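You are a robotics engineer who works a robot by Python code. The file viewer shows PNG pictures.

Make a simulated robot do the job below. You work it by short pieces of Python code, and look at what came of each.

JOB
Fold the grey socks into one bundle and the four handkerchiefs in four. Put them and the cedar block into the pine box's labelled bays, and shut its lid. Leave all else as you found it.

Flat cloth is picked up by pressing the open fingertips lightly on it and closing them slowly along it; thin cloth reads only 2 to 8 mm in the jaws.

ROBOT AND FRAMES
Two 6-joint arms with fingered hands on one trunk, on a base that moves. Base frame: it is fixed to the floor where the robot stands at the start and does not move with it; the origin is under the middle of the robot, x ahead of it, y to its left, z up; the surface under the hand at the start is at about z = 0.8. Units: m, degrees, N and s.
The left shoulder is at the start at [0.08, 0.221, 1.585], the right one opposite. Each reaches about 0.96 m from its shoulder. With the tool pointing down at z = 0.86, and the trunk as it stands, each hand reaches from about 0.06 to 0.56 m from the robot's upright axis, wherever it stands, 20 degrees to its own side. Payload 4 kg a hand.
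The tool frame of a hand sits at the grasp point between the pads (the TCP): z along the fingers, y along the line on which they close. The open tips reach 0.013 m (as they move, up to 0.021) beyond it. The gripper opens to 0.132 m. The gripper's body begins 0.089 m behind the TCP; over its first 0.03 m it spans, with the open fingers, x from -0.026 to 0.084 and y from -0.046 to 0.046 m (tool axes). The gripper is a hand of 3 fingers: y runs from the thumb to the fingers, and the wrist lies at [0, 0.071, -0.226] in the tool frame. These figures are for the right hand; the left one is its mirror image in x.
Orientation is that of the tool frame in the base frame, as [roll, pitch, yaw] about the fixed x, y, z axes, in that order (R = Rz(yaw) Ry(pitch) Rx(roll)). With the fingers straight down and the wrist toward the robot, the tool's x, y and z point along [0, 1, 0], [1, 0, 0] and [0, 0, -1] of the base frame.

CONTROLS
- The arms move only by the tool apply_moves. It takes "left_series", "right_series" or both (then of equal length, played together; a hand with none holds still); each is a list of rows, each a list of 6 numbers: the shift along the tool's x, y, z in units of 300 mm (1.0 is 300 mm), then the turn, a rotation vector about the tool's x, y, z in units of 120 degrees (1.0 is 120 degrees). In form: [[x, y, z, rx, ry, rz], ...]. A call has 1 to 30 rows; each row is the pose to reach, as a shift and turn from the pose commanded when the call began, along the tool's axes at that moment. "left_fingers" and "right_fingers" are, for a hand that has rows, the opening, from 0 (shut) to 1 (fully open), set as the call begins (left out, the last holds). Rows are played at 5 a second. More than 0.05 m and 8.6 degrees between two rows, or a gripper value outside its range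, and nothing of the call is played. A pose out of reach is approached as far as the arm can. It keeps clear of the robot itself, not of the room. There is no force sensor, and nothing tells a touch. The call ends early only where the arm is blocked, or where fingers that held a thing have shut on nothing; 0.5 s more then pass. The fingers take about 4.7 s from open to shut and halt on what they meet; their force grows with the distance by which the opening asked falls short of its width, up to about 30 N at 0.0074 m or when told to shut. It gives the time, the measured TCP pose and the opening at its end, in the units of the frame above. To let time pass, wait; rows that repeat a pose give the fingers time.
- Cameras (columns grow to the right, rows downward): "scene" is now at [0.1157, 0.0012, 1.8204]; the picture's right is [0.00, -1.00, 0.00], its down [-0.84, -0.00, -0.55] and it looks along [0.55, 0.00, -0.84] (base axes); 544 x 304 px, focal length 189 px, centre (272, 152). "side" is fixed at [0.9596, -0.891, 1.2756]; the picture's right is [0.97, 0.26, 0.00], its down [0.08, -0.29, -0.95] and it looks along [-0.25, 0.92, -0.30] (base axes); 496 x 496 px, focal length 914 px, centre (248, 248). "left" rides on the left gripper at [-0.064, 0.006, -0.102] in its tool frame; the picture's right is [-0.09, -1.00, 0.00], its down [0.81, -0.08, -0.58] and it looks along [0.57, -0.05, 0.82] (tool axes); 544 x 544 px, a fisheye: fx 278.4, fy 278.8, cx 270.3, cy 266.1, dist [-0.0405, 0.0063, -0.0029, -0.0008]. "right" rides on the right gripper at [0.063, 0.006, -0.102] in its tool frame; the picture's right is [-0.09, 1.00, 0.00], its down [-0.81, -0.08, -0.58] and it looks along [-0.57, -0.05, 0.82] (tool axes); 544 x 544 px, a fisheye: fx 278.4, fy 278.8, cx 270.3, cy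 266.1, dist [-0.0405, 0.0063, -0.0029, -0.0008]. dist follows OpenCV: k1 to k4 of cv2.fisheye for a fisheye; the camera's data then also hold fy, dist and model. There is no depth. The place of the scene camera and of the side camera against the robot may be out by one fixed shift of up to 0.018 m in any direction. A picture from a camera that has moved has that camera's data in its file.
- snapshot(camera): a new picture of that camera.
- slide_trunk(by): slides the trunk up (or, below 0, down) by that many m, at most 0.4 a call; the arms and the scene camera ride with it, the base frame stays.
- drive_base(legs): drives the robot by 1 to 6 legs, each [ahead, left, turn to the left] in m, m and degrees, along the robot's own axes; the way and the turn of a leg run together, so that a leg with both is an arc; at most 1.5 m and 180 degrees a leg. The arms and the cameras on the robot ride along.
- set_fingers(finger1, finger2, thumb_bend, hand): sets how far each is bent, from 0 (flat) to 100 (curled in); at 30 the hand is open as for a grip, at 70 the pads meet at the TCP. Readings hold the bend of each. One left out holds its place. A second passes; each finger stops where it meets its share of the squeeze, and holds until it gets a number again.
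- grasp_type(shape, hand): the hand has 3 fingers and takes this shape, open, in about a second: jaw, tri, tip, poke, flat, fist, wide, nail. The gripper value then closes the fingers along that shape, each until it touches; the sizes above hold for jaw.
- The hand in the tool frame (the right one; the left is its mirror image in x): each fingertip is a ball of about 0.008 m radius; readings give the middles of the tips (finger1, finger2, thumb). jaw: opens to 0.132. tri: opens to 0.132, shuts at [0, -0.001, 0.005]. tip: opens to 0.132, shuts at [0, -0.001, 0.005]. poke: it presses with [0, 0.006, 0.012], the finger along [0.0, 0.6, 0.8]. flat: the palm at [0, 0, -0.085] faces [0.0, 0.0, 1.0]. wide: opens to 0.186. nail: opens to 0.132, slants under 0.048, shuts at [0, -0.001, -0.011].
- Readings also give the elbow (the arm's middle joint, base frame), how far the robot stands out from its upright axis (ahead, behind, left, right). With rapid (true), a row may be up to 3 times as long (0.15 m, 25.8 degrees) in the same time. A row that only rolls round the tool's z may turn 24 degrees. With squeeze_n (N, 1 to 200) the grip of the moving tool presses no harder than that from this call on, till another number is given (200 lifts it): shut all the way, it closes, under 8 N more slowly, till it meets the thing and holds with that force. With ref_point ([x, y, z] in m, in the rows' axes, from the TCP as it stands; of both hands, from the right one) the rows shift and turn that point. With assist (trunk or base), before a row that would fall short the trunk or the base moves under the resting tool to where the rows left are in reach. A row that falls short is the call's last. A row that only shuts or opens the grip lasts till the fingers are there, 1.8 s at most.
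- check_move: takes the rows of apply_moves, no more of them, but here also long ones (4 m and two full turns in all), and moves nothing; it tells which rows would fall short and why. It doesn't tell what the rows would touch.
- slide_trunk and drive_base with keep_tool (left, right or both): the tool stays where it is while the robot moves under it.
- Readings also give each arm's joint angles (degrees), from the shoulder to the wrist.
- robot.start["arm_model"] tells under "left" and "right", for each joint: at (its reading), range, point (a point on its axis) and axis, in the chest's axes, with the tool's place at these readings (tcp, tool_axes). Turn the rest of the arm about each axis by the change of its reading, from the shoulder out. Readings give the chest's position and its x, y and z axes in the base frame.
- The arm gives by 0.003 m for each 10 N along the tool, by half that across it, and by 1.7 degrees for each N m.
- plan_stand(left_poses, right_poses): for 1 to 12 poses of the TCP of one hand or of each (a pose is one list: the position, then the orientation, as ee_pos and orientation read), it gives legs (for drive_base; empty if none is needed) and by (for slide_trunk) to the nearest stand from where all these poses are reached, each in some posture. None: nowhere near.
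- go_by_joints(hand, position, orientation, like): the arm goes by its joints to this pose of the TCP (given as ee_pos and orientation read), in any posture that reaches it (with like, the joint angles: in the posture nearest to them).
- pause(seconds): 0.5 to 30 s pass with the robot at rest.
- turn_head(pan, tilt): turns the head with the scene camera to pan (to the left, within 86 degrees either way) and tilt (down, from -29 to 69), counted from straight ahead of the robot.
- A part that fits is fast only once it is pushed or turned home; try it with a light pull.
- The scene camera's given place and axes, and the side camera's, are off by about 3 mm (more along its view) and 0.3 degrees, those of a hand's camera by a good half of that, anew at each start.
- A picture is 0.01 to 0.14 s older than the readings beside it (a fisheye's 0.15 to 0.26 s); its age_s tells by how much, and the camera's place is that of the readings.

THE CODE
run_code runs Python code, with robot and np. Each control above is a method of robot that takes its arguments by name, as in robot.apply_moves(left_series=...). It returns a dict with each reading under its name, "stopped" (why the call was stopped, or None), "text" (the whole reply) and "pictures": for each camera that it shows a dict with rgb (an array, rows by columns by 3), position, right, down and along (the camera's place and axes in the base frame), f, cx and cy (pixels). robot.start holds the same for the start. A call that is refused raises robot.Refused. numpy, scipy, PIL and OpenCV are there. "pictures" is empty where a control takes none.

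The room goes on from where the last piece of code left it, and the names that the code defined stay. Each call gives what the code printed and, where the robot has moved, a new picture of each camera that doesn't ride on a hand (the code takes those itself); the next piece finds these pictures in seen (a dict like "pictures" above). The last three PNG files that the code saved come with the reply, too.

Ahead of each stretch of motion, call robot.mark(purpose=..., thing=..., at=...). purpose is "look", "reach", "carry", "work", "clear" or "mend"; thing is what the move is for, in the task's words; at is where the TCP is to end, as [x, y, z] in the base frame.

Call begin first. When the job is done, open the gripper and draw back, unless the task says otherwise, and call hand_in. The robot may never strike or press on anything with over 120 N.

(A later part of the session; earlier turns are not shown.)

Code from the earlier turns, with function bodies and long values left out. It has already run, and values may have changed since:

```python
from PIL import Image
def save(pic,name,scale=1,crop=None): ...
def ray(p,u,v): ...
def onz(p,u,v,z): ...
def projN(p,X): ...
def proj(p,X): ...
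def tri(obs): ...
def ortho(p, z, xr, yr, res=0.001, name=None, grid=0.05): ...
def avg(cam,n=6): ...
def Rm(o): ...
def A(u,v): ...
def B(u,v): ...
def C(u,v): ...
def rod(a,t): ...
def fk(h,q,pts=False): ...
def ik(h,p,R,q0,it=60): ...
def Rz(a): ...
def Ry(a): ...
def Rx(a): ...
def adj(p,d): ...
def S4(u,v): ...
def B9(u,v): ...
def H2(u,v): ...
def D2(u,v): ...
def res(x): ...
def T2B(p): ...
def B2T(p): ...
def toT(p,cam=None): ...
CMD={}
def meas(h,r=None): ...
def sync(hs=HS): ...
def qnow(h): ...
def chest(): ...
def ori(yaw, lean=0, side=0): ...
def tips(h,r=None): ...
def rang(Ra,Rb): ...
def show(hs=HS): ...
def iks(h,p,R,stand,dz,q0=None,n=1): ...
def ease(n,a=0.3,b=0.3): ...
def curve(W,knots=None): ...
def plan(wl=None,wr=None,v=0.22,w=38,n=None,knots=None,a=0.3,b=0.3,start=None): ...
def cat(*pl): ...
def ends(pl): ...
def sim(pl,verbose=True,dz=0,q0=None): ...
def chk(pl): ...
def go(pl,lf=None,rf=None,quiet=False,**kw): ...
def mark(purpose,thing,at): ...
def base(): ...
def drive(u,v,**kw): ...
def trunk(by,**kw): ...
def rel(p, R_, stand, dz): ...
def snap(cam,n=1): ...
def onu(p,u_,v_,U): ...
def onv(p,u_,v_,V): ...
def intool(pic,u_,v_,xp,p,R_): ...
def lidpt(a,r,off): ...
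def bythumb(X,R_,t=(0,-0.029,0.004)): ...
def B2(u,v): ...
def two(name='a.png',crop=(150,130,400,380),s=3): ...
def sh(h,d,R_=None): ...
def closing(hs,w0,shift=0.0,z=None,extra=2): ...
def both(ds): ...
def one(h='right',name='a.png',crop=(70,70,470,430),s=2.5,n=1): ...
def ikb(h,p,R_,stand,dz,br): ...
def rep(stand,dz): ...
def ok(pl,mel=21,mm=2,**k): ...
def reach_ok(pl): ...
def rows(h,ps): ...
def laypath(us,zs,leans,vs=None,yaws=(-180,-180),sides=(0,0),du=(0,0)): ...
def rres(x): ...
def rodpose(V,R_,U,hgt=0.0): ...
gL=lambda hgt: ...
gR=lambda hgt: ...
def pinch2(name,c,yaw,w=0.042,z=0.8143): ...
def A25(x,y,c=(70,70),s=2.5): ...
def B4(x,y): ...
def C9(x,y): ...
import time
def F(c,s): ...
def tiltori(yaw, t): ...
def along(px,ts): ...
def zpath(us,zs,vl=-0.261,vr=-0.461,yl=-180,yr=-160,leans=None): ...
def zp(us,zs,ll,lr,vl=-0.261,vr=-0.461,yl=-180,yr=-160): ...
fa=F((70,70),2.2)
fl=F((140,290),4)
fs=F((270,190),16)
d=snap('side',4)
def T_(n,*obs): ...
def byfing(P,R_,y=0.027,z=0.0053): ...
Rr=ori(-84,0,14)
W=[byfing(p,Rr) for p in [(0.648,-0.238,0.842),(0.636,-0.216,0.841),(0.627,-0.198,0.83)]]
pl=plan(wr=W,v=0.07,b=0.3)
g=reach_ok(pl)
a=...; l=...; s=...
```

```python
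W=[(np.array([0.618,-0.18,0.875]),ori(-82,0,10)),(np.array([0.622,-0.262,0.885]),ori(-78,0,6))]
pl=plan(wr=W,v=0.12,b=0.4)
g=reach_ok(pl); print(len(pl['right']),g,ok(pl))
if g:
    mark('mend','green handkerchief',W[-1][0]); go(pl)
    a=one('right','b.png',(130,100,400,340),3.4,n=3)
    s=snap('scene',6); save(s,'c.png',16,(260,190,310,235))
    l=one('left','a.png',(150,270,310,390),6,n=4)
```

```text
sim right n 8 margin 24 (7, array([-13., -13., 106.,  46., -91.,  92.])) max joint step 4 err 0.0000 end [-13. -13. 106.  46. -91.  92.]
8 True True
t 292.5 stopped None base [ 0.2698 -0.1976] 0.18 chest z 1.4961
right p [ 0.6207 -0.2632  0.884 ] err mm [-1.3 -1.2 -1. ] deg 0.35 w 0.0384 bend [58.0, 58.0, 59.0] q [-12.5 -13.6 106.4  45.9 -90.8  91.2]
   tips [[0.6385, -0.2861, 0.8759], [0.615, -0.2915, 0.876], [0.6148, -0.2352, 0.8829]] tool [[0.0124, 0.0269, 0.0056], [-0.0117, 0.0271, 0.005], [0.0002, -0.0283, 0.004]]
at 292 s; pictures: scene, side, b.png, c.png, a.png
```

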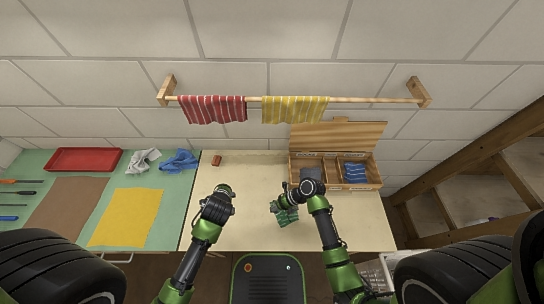

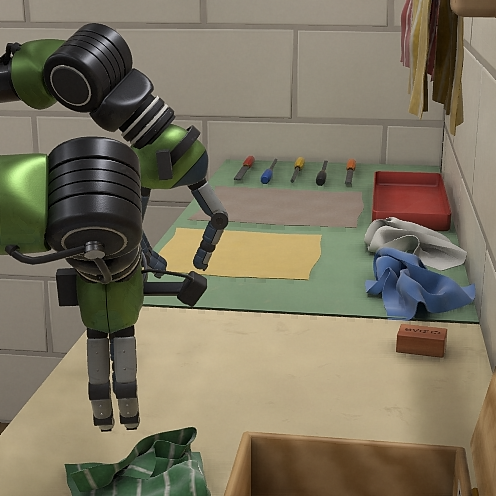

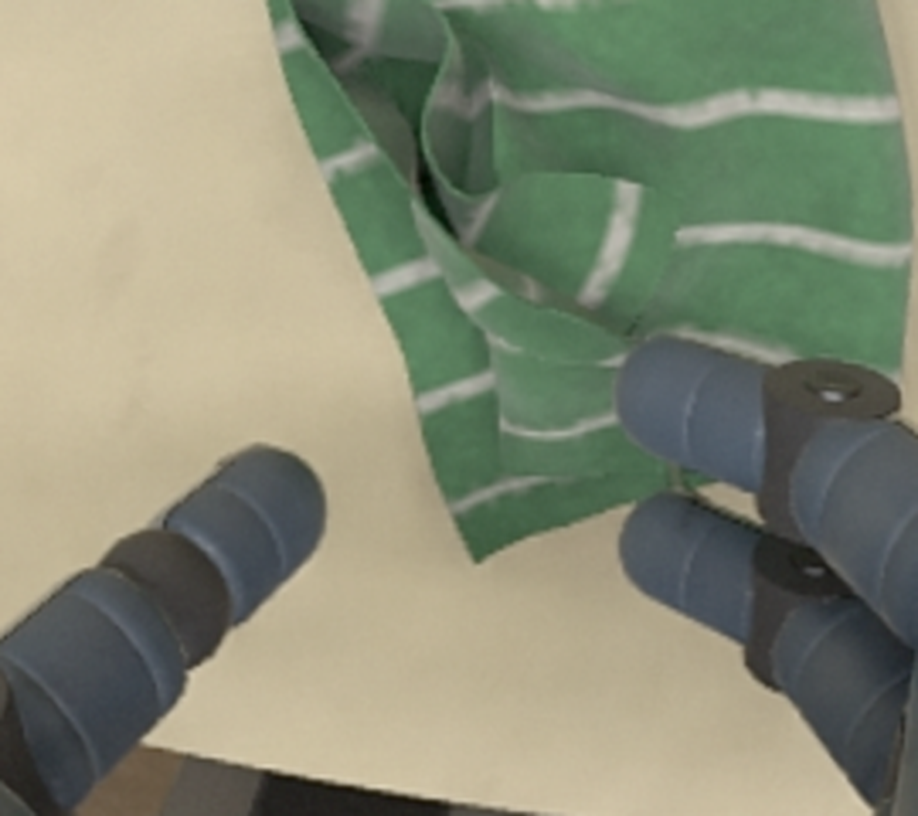

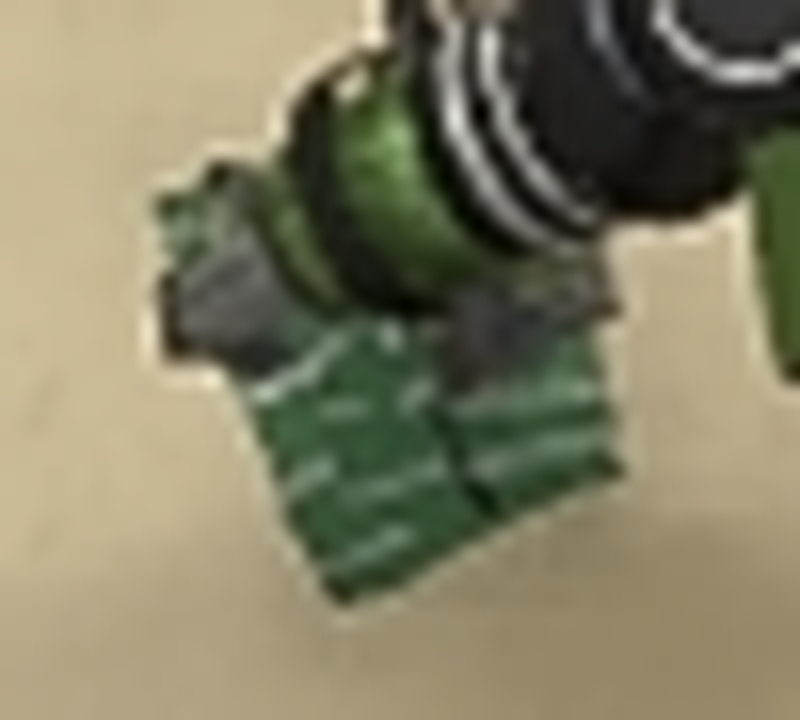

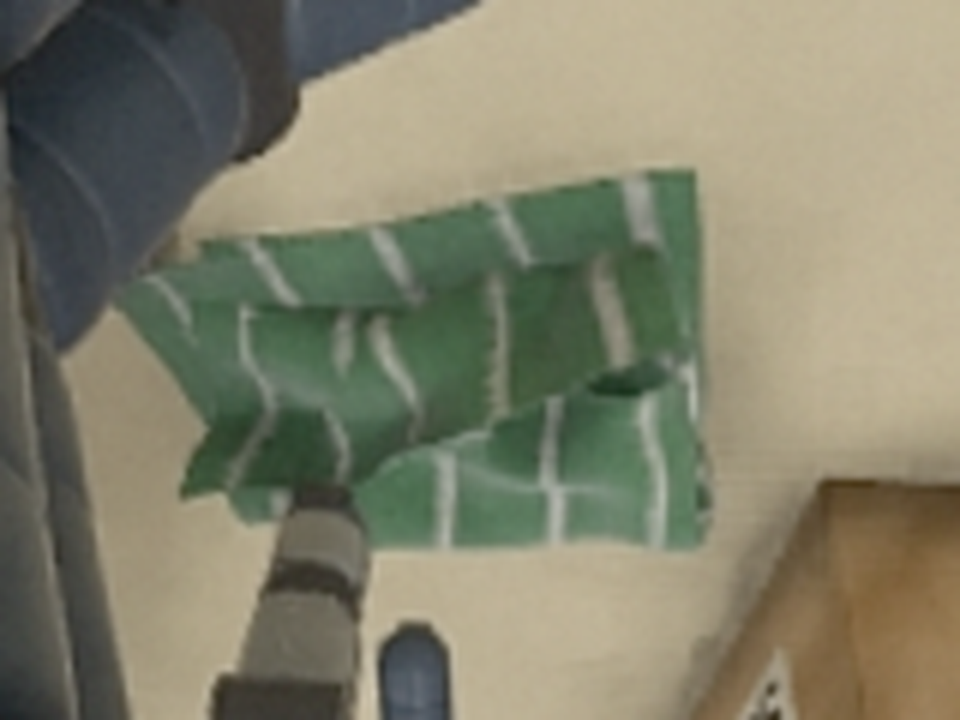

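```python
a=one('right','b.png',(150,40,420,310),3.5,n=3); fa=F((150,40),3.5); fl=F((150,270),6)
d=snap('side',4); save(d,'c.png',6,(50,415,220,496)); fd=F((50,415),6)
def along2(pic,px,others,ts):
    o,dd=ray(pic,*px); dd=dd/np.linalg.norm(dd)
    for t in ts:
        Y=o+dd*t; out=[]
        for p,c,sc in others:
            u_,v_=proj(p,Y)[:2]; out.append((round((u_-c[0]+.5)*sc),round((v_-c[1]+.5)*sc)))
        print('  ',Y.round(3),out)
for nm,px in (('s1',(625,367)),('s2',(497,415)),('s3',(418,440)),('s4',(343,480)),('corner',(182,495))):
    print(nm); o,dd=ray(l,*fl(*px)); dd=dd/np.linalg.norm(dd)
    along2(l,fl(*px),[(a,(150,40),3.5),(d,(50,415),6)],[(z-o[2])/dd[2] for z in (0.85,0.84,0.83,0.82)])
```

```text
s1
   [ 0.665 -0.207  0.85 ] [(101, 307), (800, -17)]
   [ 0.669 -0.218  0.84 ] [(196, 282), (806, 73)]
   [ 0.672 -0.23   0.83 ] [(286, 262), (812, 164)]
   [ 0.675 -0.241  0.82 ] [(369, 247), (818, 257)]
s2
   [ 0.645 -0.225  0.85 ] [(209, 446), (649, 28)]
   [ 0.647 -0.237  0.84 ] [(305, 425), (646, 122)]
   [ 0.649 -0.25   0.83 ] [(395, 408), (643, 218)]
   [ 0.651 -0.262  0.82 ] [(476, 395), (640, 316)]
s3
   [ 0.631 -0.236  0.85 ] [(273, 538), (549, 54)]
   [ 0.632 -0.249  0.84 ] [(368, 520), (540, 151)]
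   [ 0.634 -0.262  0.83 ] [(455, 504), (531, 250)]
   [ 0.635 -0.275  0.82 ] [(533, 492), (521, 351)]
s4
   [ 0.618 -0.252  0.85 ] [(371, 630), (442, 99)]
   [ 0.619 -0.266  0.84 ] [(464, 613), (425, 200)]
   [ 0.619 -0.28   0.83 ] [(547, 599), (409, 304)]
   [ 0.62  -0.294  0.82 ] [(621, 588), (392, 410)]
corner
   [ 0.585 -0.266  0.85 ] [(430, 812), (216, 127)]
   [ 0.584 -0.28   0.84 ] [(513, 796), (185, 231)]
   [ 0.584 -0.295  0.83 ] [(588, 782), (154, 337)]
   [ 0.583 -0.309  0.82 ] [(654, 770), (121, 447)]
at 292 s; pictures: b.png, c.png
```

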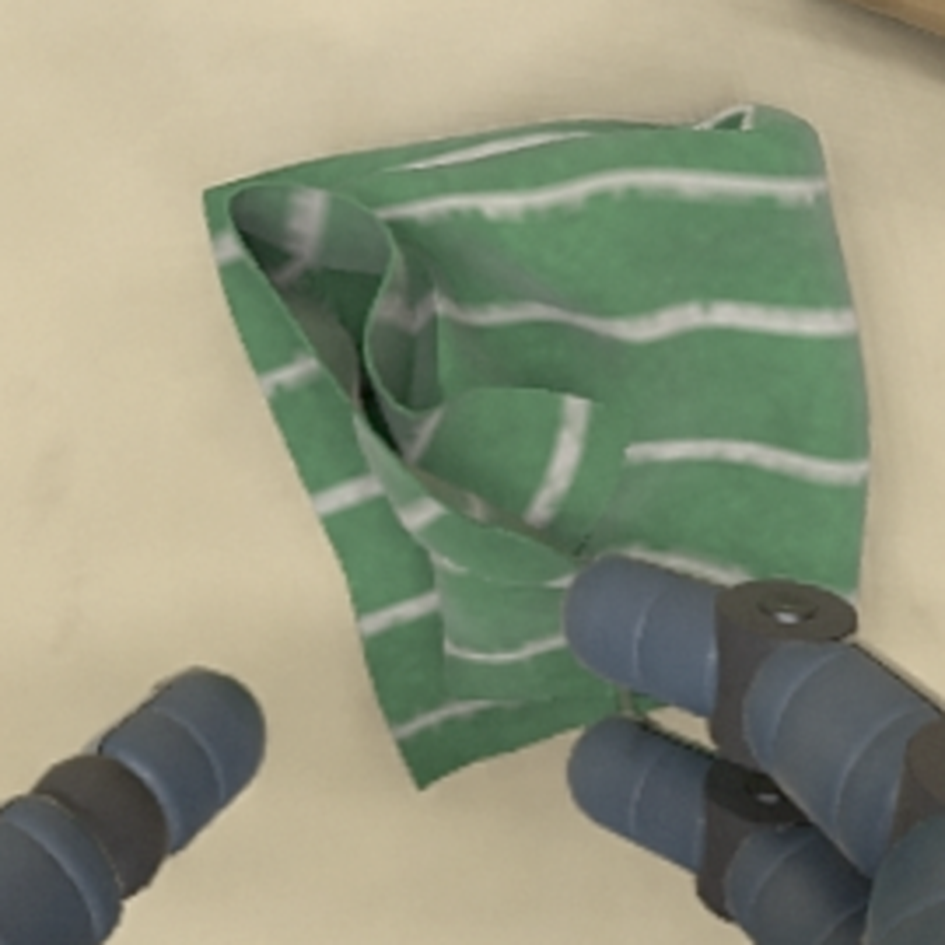

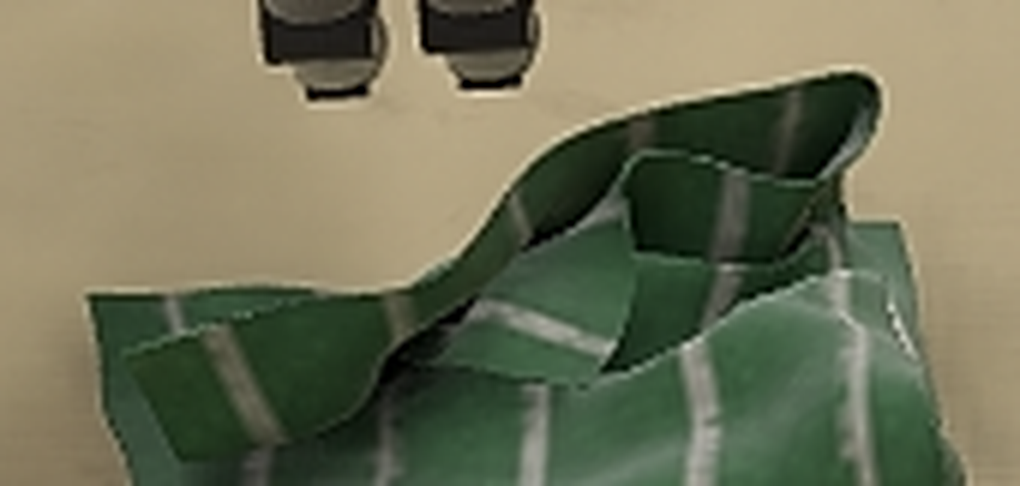

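```python
fs=F((260,190),16)
for nm,pa,pl_ in (('s1',(830,190),(660,546)),('s2',(857,322),(555,540)),('s3',(868,470),(443,546))):
    X,e=tri([(a,*fa(*pa)),(l,*fl(*pl_))]); print(nm,X.round(3),np.round(e,4), onz(a,*fa(*pa),0.812).round(3))
print('s4',onz(a,*fa(858,600),0.812).round(3))
print('near fold corner',onz(s,*fs(627,475),0.805).round(3),'near end corner',onz(a,*fa(421,790),0.803).round(3),'far end corner',onz(a,*fa(203,190),0.803).round(3),'far fold corner',onz(a,*fa(790,110),0.812).round(3))
im1=ortho(a,0.811,(0.54,0.73),(-0.38,-0.18),0.0003); im2=ortho(s,0.811,(0.54,0.73),(-0.38,-0.18),0.0003)
Image.fromarray(np.hstack([im1,im2])).save('b.png')
```

```text
s1 [ 0.702 -0.317  0.813] [0. 0.] [ 0.702 -0.318  0.812]
s2 [ 0.678 -0.33   0.805] [0.0004 0.0004] [ 0.679 -0.328  0.812]
s3 [ 0.65  -0.34   0.804] [0. 0.] [ 0.651 -0.337  0.812]
s4 [ 0.625 -0.343  0.812]
near fold corner [ 0.6   -0.339  0.805] near end corner [ 0.557 -0.263  0.803] far end corner [ 0.683 -0.206  0.803] far fold corner [ 0.715 -0.308  0.812]
at 292 s; pictures: b.png
```

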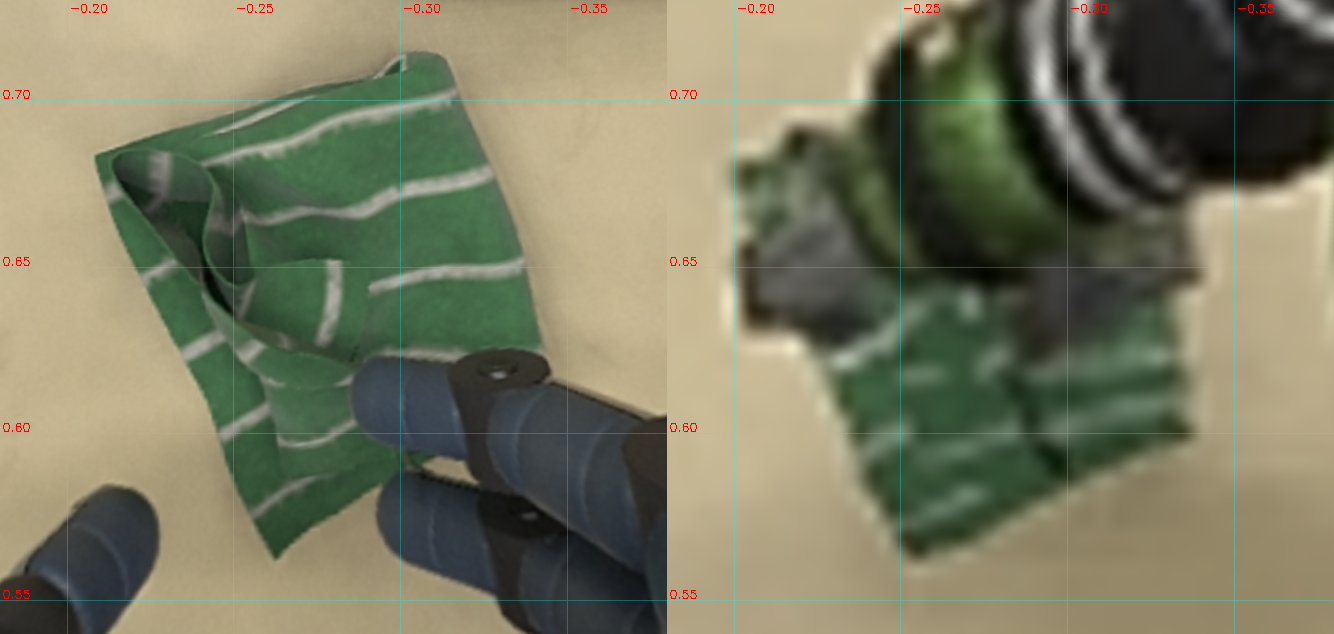

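```python
c=(0.655,-0.321); Rr=ori(-69)
pl=plan(wr=[(np.array([0.65,-0.315,0.85]),ori(-71,0,1)),(np.array([c[0],c[1],0.83]),Rr),(np.array([c[0],c[1],0.8136]),Rr)],v=0.10,b=0.6)
assert reach_ok(pl)
mark('reach','green handkerchief',pl['right'][-1][0]); go(pl,rf=0.03)
gv=meas('right')[0][2]-CMD['right'][0][2]; print('give',gv)
a=one('right','a.png',(70,70,470,430),2.2,n=1)
if gv>0.0005:
    mark('work','green handkerchief',CMD['right'][0]); go(closing(['right'],0.03,0,extra=1),rf=0,squeeze_n=12)
    a=one('right','b.png',(70,70,470,430),2.2,n=1)
    d=snap('side',2); save(d,'c.png',6,(50,415,240,496))
```

```text
t 294.8 stopped None base [ 0.2698 -0.1976] 0.18 chest z 1.4963
right p [ 0.654  -0.3215  0.8153] err mm [-1.  -0.5  1.7] deg 0.36 w 0.0296 bend [61.0, 61.0, 61.0] q [ -5.3  -6.3  89.4  38.5 -94.9  73.5]
   tips [[0.6737, -0.3387, 0.8104], [0.6507, -0.3462, 0.8097], [0.6453, -0.2994, 0.8112]] tool [[0.0122, 0.0232, 0.0048], [-0.012, 0.0219, 0.0055], [-0.0001, -0.0237, 0.0042]]
give 0.0016999999999999238
t 298.0 stopped None base [ 0.2698 -0.1976] 0.18 chest z 1.4961
right p [ 0.6546 -0.3219  0.8138] err mm [-0.4 -0.9  0.2] deg 0.23 w 0.0046 bend [73.0, 73.0, 65.0] q [ -5.4  -6.3  89.3  38.3 -94.6  73.4]
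   tips [[0.6666, -0.3177, 0.8098], [0.6428, -0.3257, 0.8097], [0.6498, -0.3074, 0.8122]] tool [[0.0127, 0.0005, 0.004], [-0.0124, -0.0007, 0.0041], [0.0007, -0.0152, 0.0016]]
at 298 s; pictures: scene, side, a.png, b.png, c.png
```

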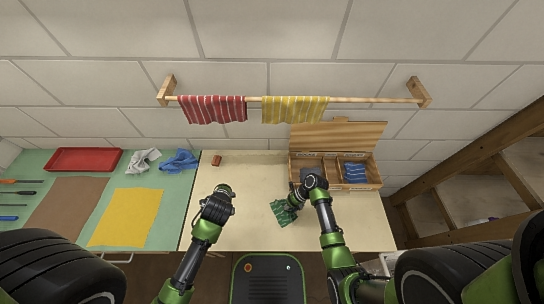

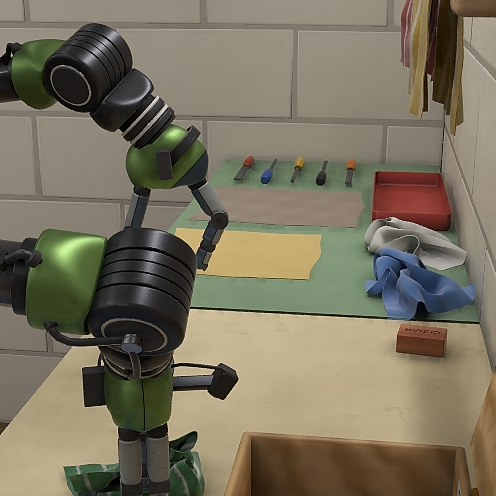

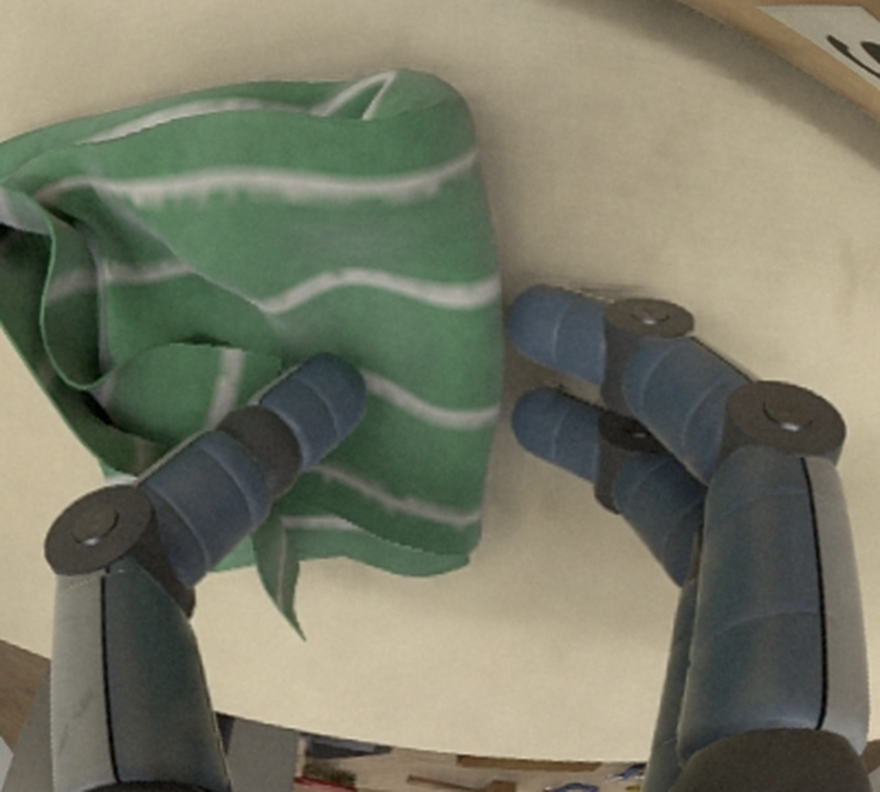

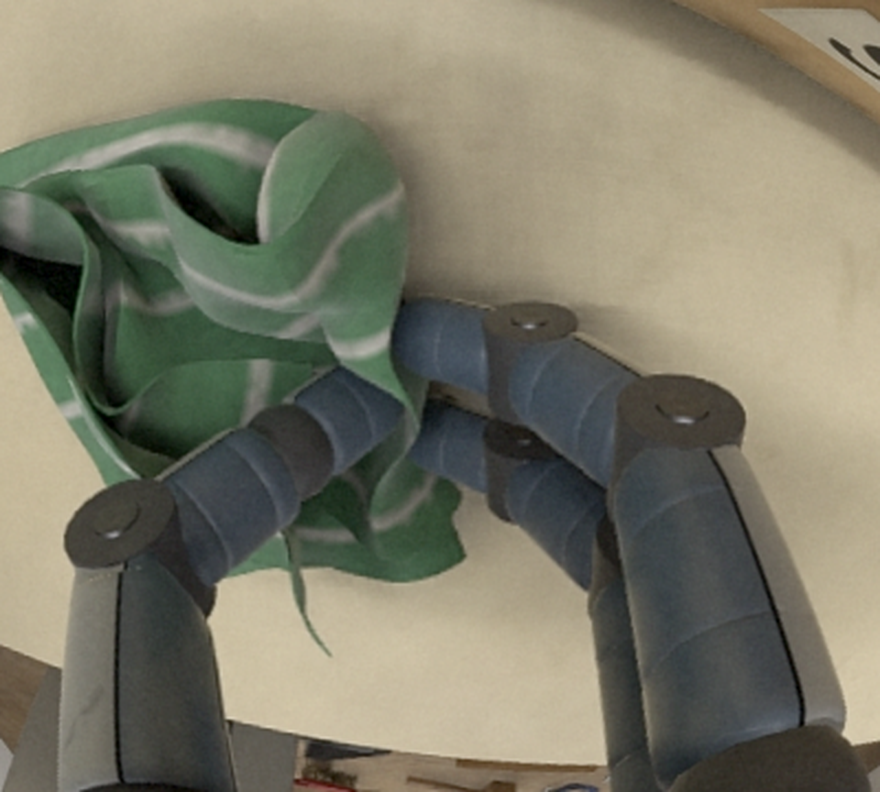

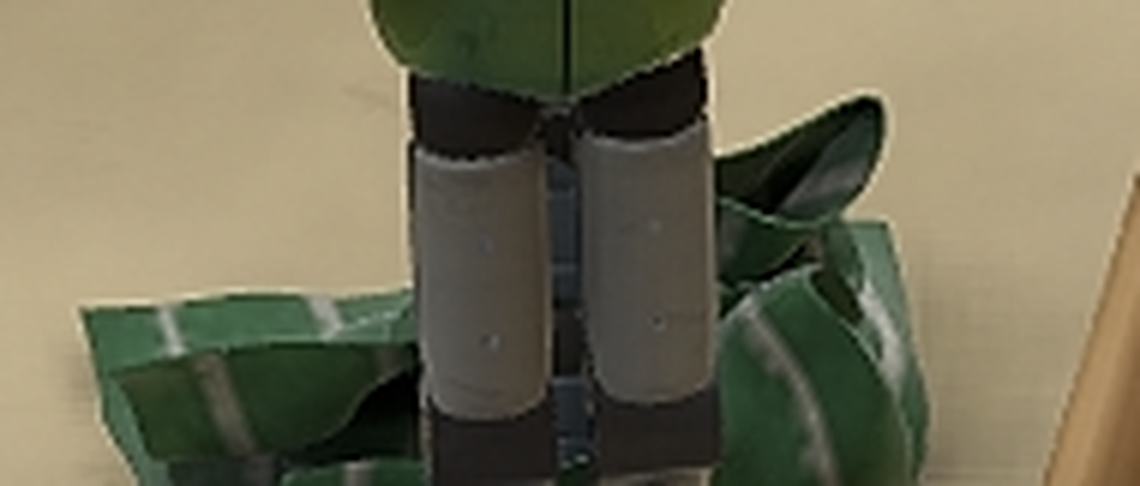

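```python
W=[(np.array([0.654,-0.318,0.86]),ori(-72,0,-2)),(np.array([0.655,-0.335,0.93]),ori(-90,3,-5)),(np.array([0.655,-0.38,0.975]),ori(-115,5,-5))]
pl=plan(wr=W,v=0.12,b=0.5)
g=reach_ok(pl); print(len(pl['right']),g,ok(pl))
if g:
    mark('carry','green handkerchief',W[-1][0]); go(pl)
    time.sleep(1.5)
    a=one('right','b.png',(70,70,470,430),2.2,n=1)
    s=snap('scene',3); save(s,'c.png',14,(280,175,340,230))
    l=one('left','a.png',(170,330,330,450),6,n=2)
```

```text
sim right n 14 margin 17 (3, array([ -8.,  -9., 103.,  37., -98.,  88.])) max joint step 5 err 0.0001 end [  1. -18. 126.  32. -87. 116.]
14 True True
t 301.3 stopped None base [ 0.2698 -0.1976] 0.18 chest z 1.4961
right p [ 0.6542 -0.3809  0.9744] err mm [-0.8 -0.9 -0.6] deg 0.34 w 0.004 bend [74.0, 74.0, 65.0] q [  1.3 -18.3 127.   31.5 -86.9 115.2]
   tips [[0.6657, -0.3854, 0.9722], [0.6436, -0.3756, 0.9689], [0.6607, -0.3691, 0.9715]] tool [[0.012, -0.0008, 0.0036], [-0.0124, -0.0007, 0.0041], [0.0007, -0.0136, 0.0024]]
at 302 s; pictures: scene, side, b.png, c.png, a.png
```

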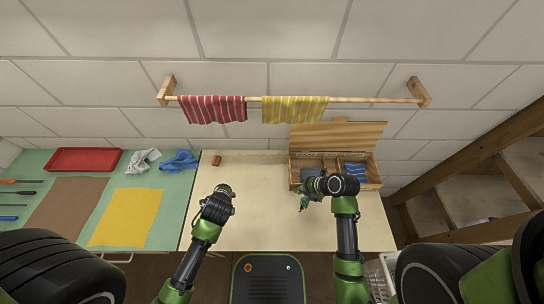

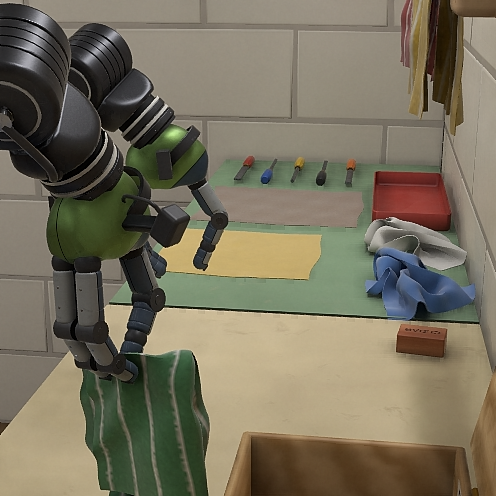

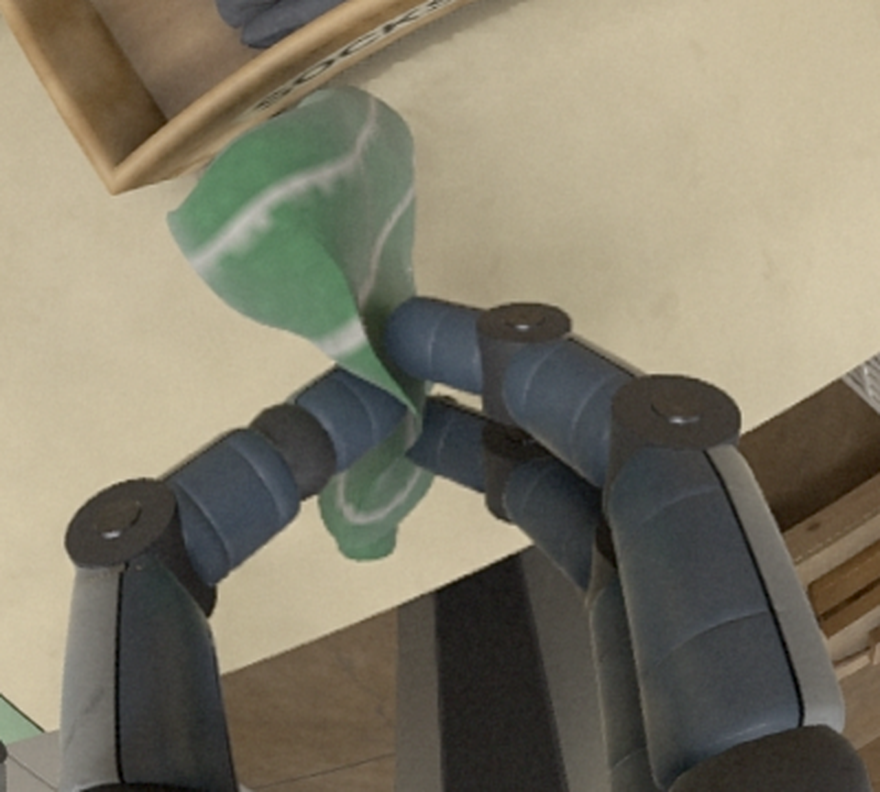

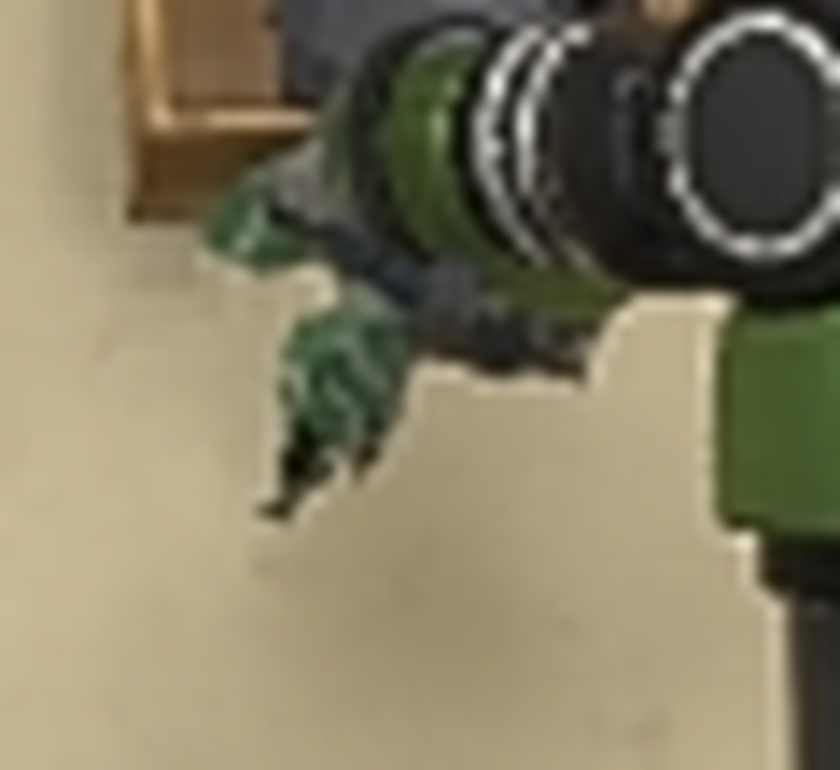

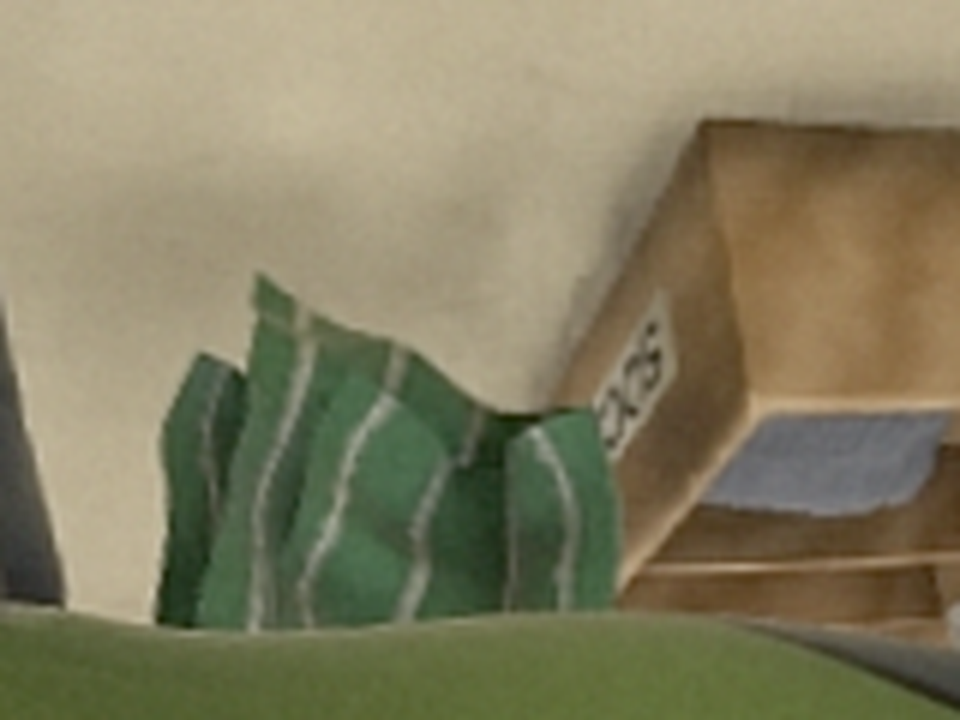

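```python
VB=-0.665
W1=[(np.array([0.648,-0.52,0.968]),ori(-150,2,-2)),(np.array([0.655,VB,0.95]),ori(-180,0))]
p1=plan(wr=W1,v=0.16,a=0.4,b=0.5)
st={'right':p1['right'][-1]}
W2=[(np.array([u,VB,z]),ori(-180,l)) for u,z,l in ((0.715,0.925,0),(0.765,0.911,0),(0.798,0.887,0),(0.816,0.865,2),(0.84,0.849,6),(0.872,0.843,10))]
p2=plan(wr=W2,v=0.09,start=st,a=0.15,b=0.25)
pl=cat(p1,p2)
g=reach_ok(pl); print(len(p1['right']),len(p2['right']),g,ok(pl))
if g:
    mark('carry','green handkerchief',W2[-1][0]); go(pl)
    a=one('right','b.png',(90,70,490,430),2.4,n=2)
    s=snap('scene',4); save(s,'c.png',14,(330,145,390,200))
```

```text
sim right n 31 margin 20 (3, array([ 12., -19., 127.,  32., -85., 119.])) max joint step 6 err 0.0000 end [ 31.  18.  61.  37. -40. 129.]
14 17 True True
t 309.4 stopped None base [ 0.2698 -0.1976] 0.18 chest z 1.4961
right p [ 0.8729 -0.6661  0.8426] err mm [ 0.9 -1.1 -0.4] deg 0.39 w 0.004 bend [74.0, 74.0, 65.0] q [ 30.9  17.9  62.   37.4 -40.8 128.6]
   tips [[0.8748, -0.6779, 0.8391], [0.8742, -0.6537, 0.8387], [0.8867, -0.6667, 0.8426]] tool [[0.0118, -0.0012, 0.0038], [-0.0124, -0.0007, 0.0041], [0.0007, -0.0136, 0.0024]]
at 309 s; pictures: scene, side, b.png, c.png
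```

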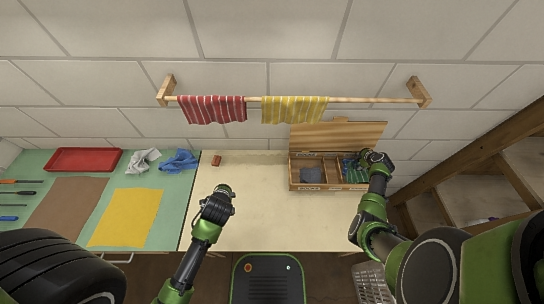

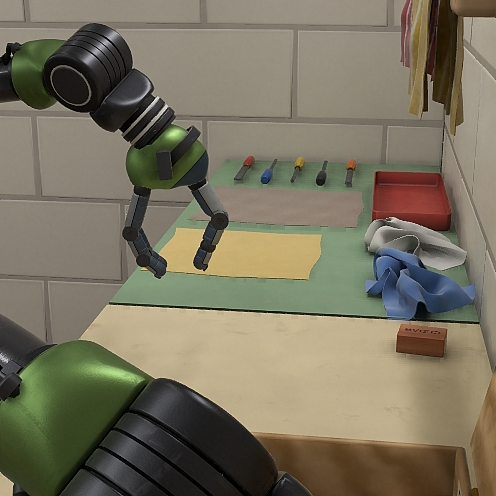

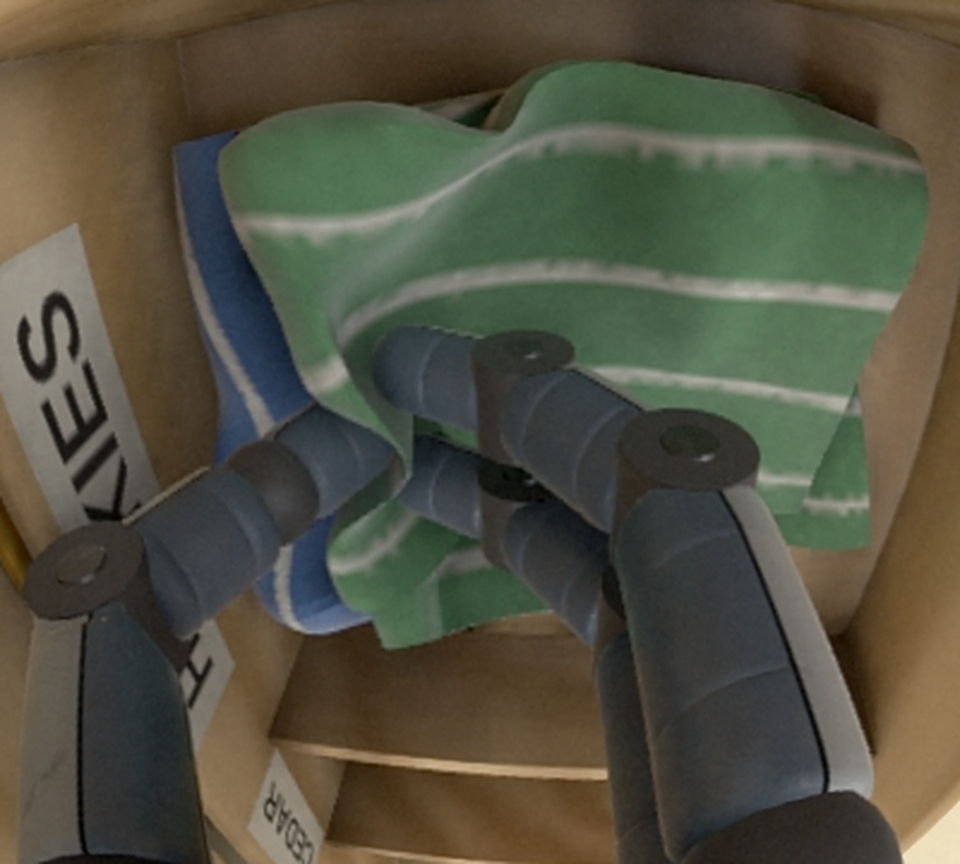

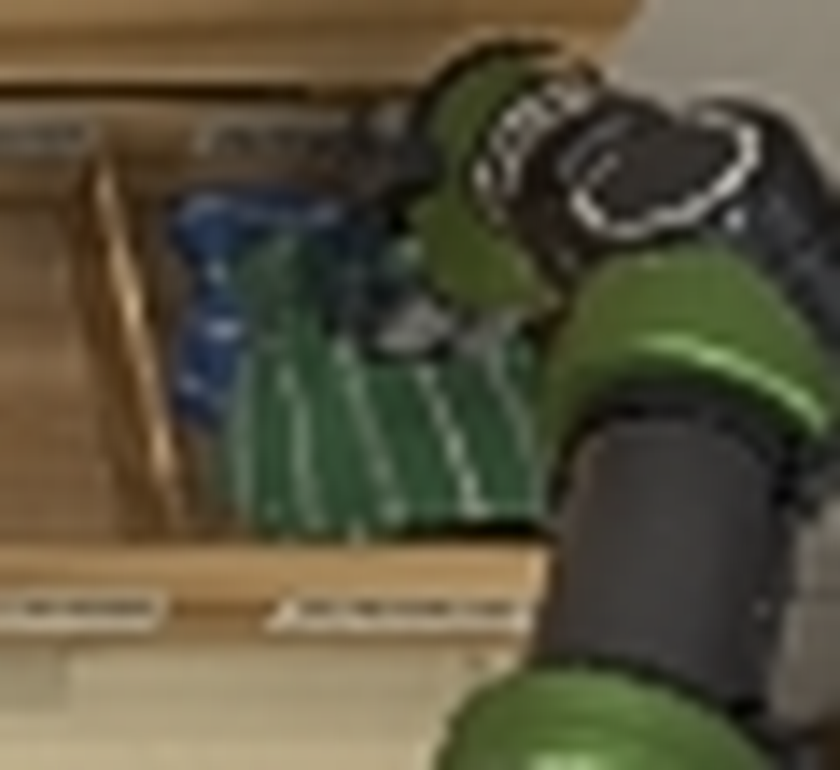

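```python
fa=F((90,70),2.4)
for p,z in (((928,190),0.832),((868,545),0.815),((800,512),0.822),((385,648),0.83),((222,150),0.85),((600,62),0.835)):
    print(p,onz(a,*fa(*p),z).round(3))
p0,R0=CMD['right']
ps=[(p0+np.array([0.002,0,-0.001])*min(i/3,1),R0) for i in range(1,5)]
st={'right':ps[-1]}
p2=plan(wr=[(p0+np.array([0.007,0,0.012]),ori(-180,11)),(p0+np.array([0.012,0,0.035]),ori(-180,13)),(p0+np.array([-0.01,0.0,0.075]),ori(-178,14)),(np.array([0.825,-0.655,0.945]),ori(-170,12))],start=st,v=0.10,a=0.3,b=0.4)
pl=cat({'right':ps},p2)
g=reach_ok(pl); print(len(pl['right']),g,ok(pl))
if g:
    mark('clear','green handkerchief',pl['right'][-1][0]); go(pl,rf=0.026,squeeze_n=200)
    a=one('right','b.png',(110,50,430,340),3,n=3)
    s=snap('scene',4); save(s,'c.png',14,(330,145,390,200))
```

```text
(928, 190) [ 0.782 -0.714  0.832]
(868, 545) [ 0.763 -0.618  0.815]
(800, 512) [ 0.791 -0.634  0.822]
(385, 648) [ 0.896 -0.588  0.83 ]
(222, 150) [ 0.9   -0.721  0.85 ]
(600, 62) [ 0.843 -0.729  0.835]
sim right n 14 margin 39 (8, array([ 32.,  14.,  77.,  36., -48., 133.])) max joint step 5 err 0.0000 end [ 34.   9.  91.  37. -62. 128.]
14 True True
t 313.2 stopped None base [ 0.2698 -0.1976] 0.18 chest z 1.4961
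right p [ 0.8263 -0.6558  0.9444] err mm [ 1.3 -0.8 -0.6] deg 0.25 w 0.0258 bend [62.0, 62.0, 62.0] q [ 34.6   8.6  91.1  37.1 -62.3 128. ]
   tips [[0.8095, -0.6709, 0.9363], [0.8055, -0.6474, 0.9347], [0.8486, -0.6523, 0.9454]] tool [[0.0116, 0.0205, 0.0045], [-0.0123, 0.0205, 0.0051], [0.0004, -0.0223, 0.0037]]
at 313 s; pictures: scene, side, b.png, c.png
```

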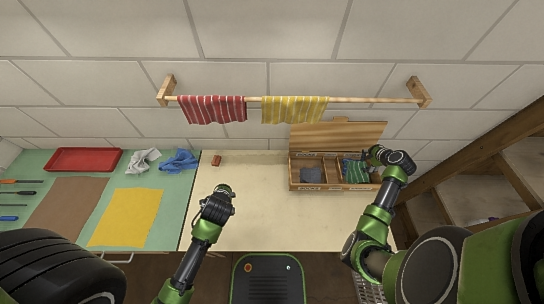

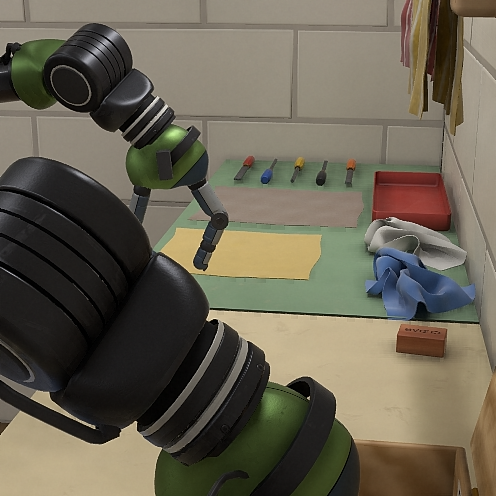

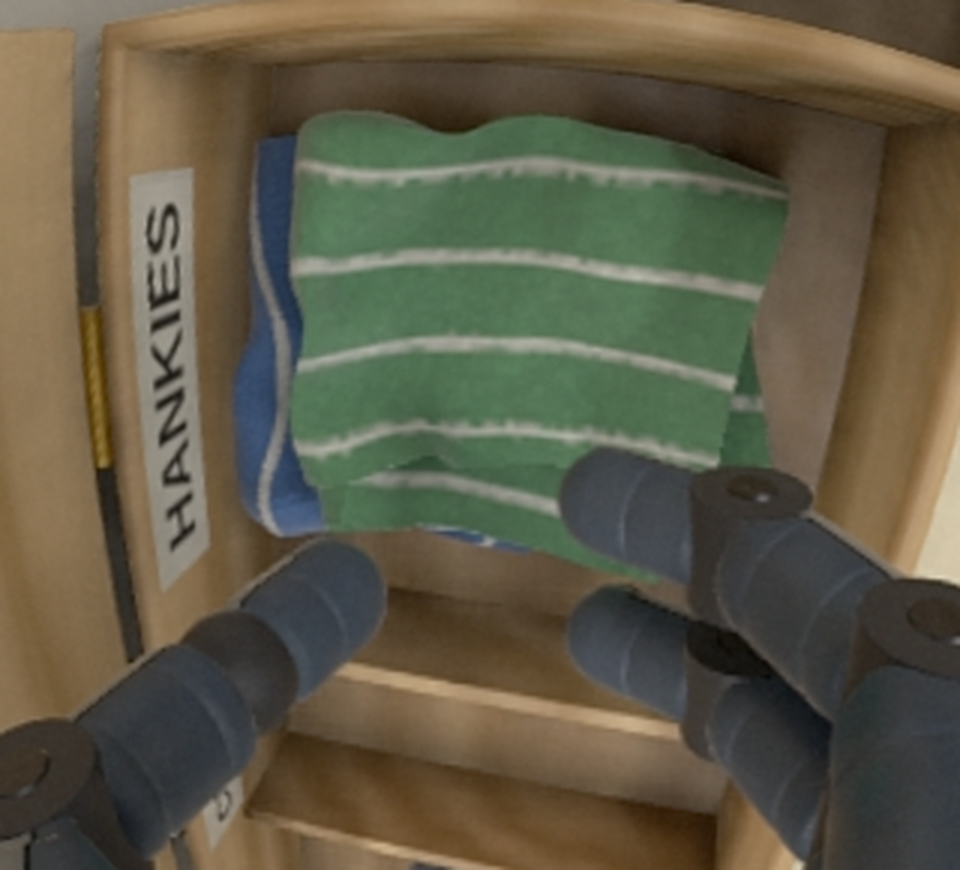

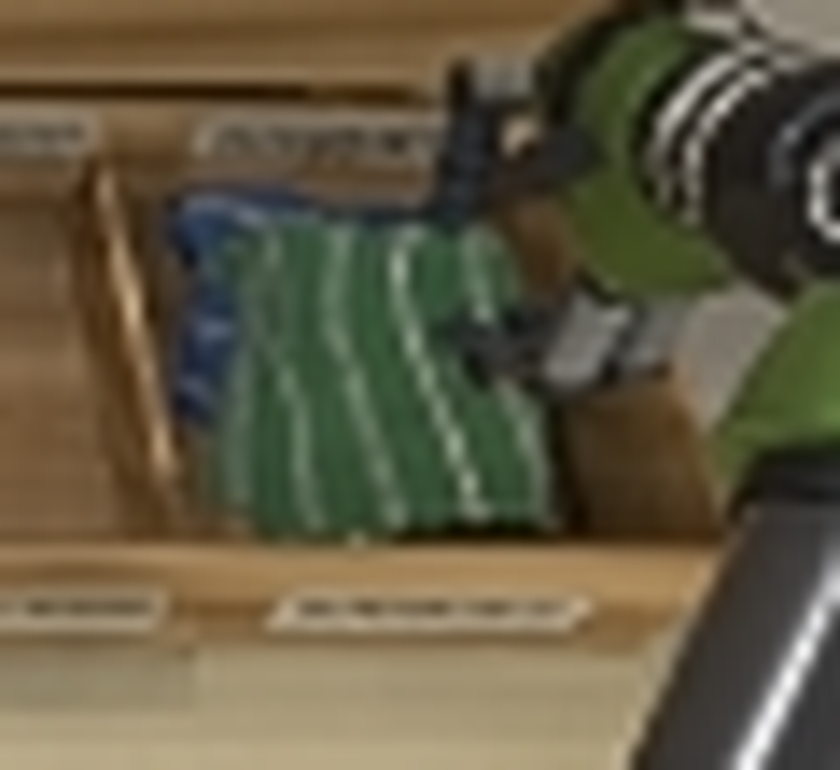

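```python
def mg(h,p,R_,st_,dz_,br): 
    m,q=ikb(h,p,R_,st_,dz_,br); return int(m)
for st_ in ((0.27,-0.2),(0.27,-0.29),(0.255,-0.1),(0.255,0.0)):
  for dz_ in (-0.05,):
    print('stand',st_,dz_)
    for nm,vl,vr in (('yellow',-0.205,-0.374),('red',0.082,-0.085)):
        print('  ',nm,'R',[(y,sd,mg('right',(0.889,vr,1.279),ori(y,14,sd),st_,dz_,-1)) for y,sd in ((180,0),(176,5),(172,10),(168,15))],'L',[(y,sd,mg('left',(0.889,vl,1.279),ori(y,14,sd),st_,dz_,-1)) for y,sd in ((-180,0),(-176,-5),(-172,-10),(-168,-15))])
print(ikb('right',(0.889,-0.374,1.279),ori(172,14,10),(0.27,-0.2),-0.05,-1))
```

```text
stand (0.27, -0.2) -0.05
   yellow R [(180, 0, -4), (176, 5, 1), (172, 10, 7), (168, 15, 14)] L [(-180, 0, 9), (-176, -5, 15), (-172, -10, 21), (-168, -15, 23)]
   red R [(180, 0, 18), (176, 5, 24), (172, 10, 26), (168, 15, 25)] L [(-180, 0, -12), (-176, -5, -6), (-172, -10, 0), (-168, -15, 5)]
stand (0.27, -0.29) -0.05
   yellow R [(180, 0, 2), (176, 5, 8), (172, 10, 14), (168, 15, 20)] L [(-180, 0, 2), (-176, -5, 8), (-172, -10, 14), (-168, -15, 20)]
   red R [(180, 0, 27), (176, 5, 30), (172, 10, 29), (168, 15, 29)] L [(-180, 0, -19), (-176, -5, -13), (-172, -10, -7), (-168, -15, -1)]
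stand (0.255, -0.1) -0.05
   yellow R [(180, 0, -11), (176, 5, -5), (172, 10, 0), (168, 15, 6)] L [(-180, 0, 17), (-176, -5, 23), (-172, -10, 27), (-168, -15, 26)]
   red R [(180, 0, 10), (176, 5, 16), (172, 10, 22), (168, 15, 24)] L [(-180, 0, -5), (-176, -5, 1), (-172, -10, 7), (-168, -15, 13)]
stand (0.255, 0.0) -0.05
   yellow R [(180, 0, -19), (176, 5, -13), (172, 10, -7), (168, 15, -1)] L [(-180, 0, 27), (-176, -5, 31), (-172, -10, 31), (-168, -15, 30)]
   red R [(180, 0, 2), (176, 5, 8), (172, 10, 14), (168, 15, 20)] L [(-180, 0, 2), (-176, -5, 8), (-172, -10, 14), (-168, -15, 20)]
(np.float64(7.912777801766339), array([  -3.07018632,   25.77582262,  120.73266936,   -1.6652357 ,
        -93.26426362, -164.0872222 ]))
at 313 s; pictures: none, as the robot has not moved
```

```python
s=snap('scene',6); save(s,'c.png',6,(160,80,345,135)); fs=F((160,80),6)
```

```text
at 313 s; pictures: c.png
```

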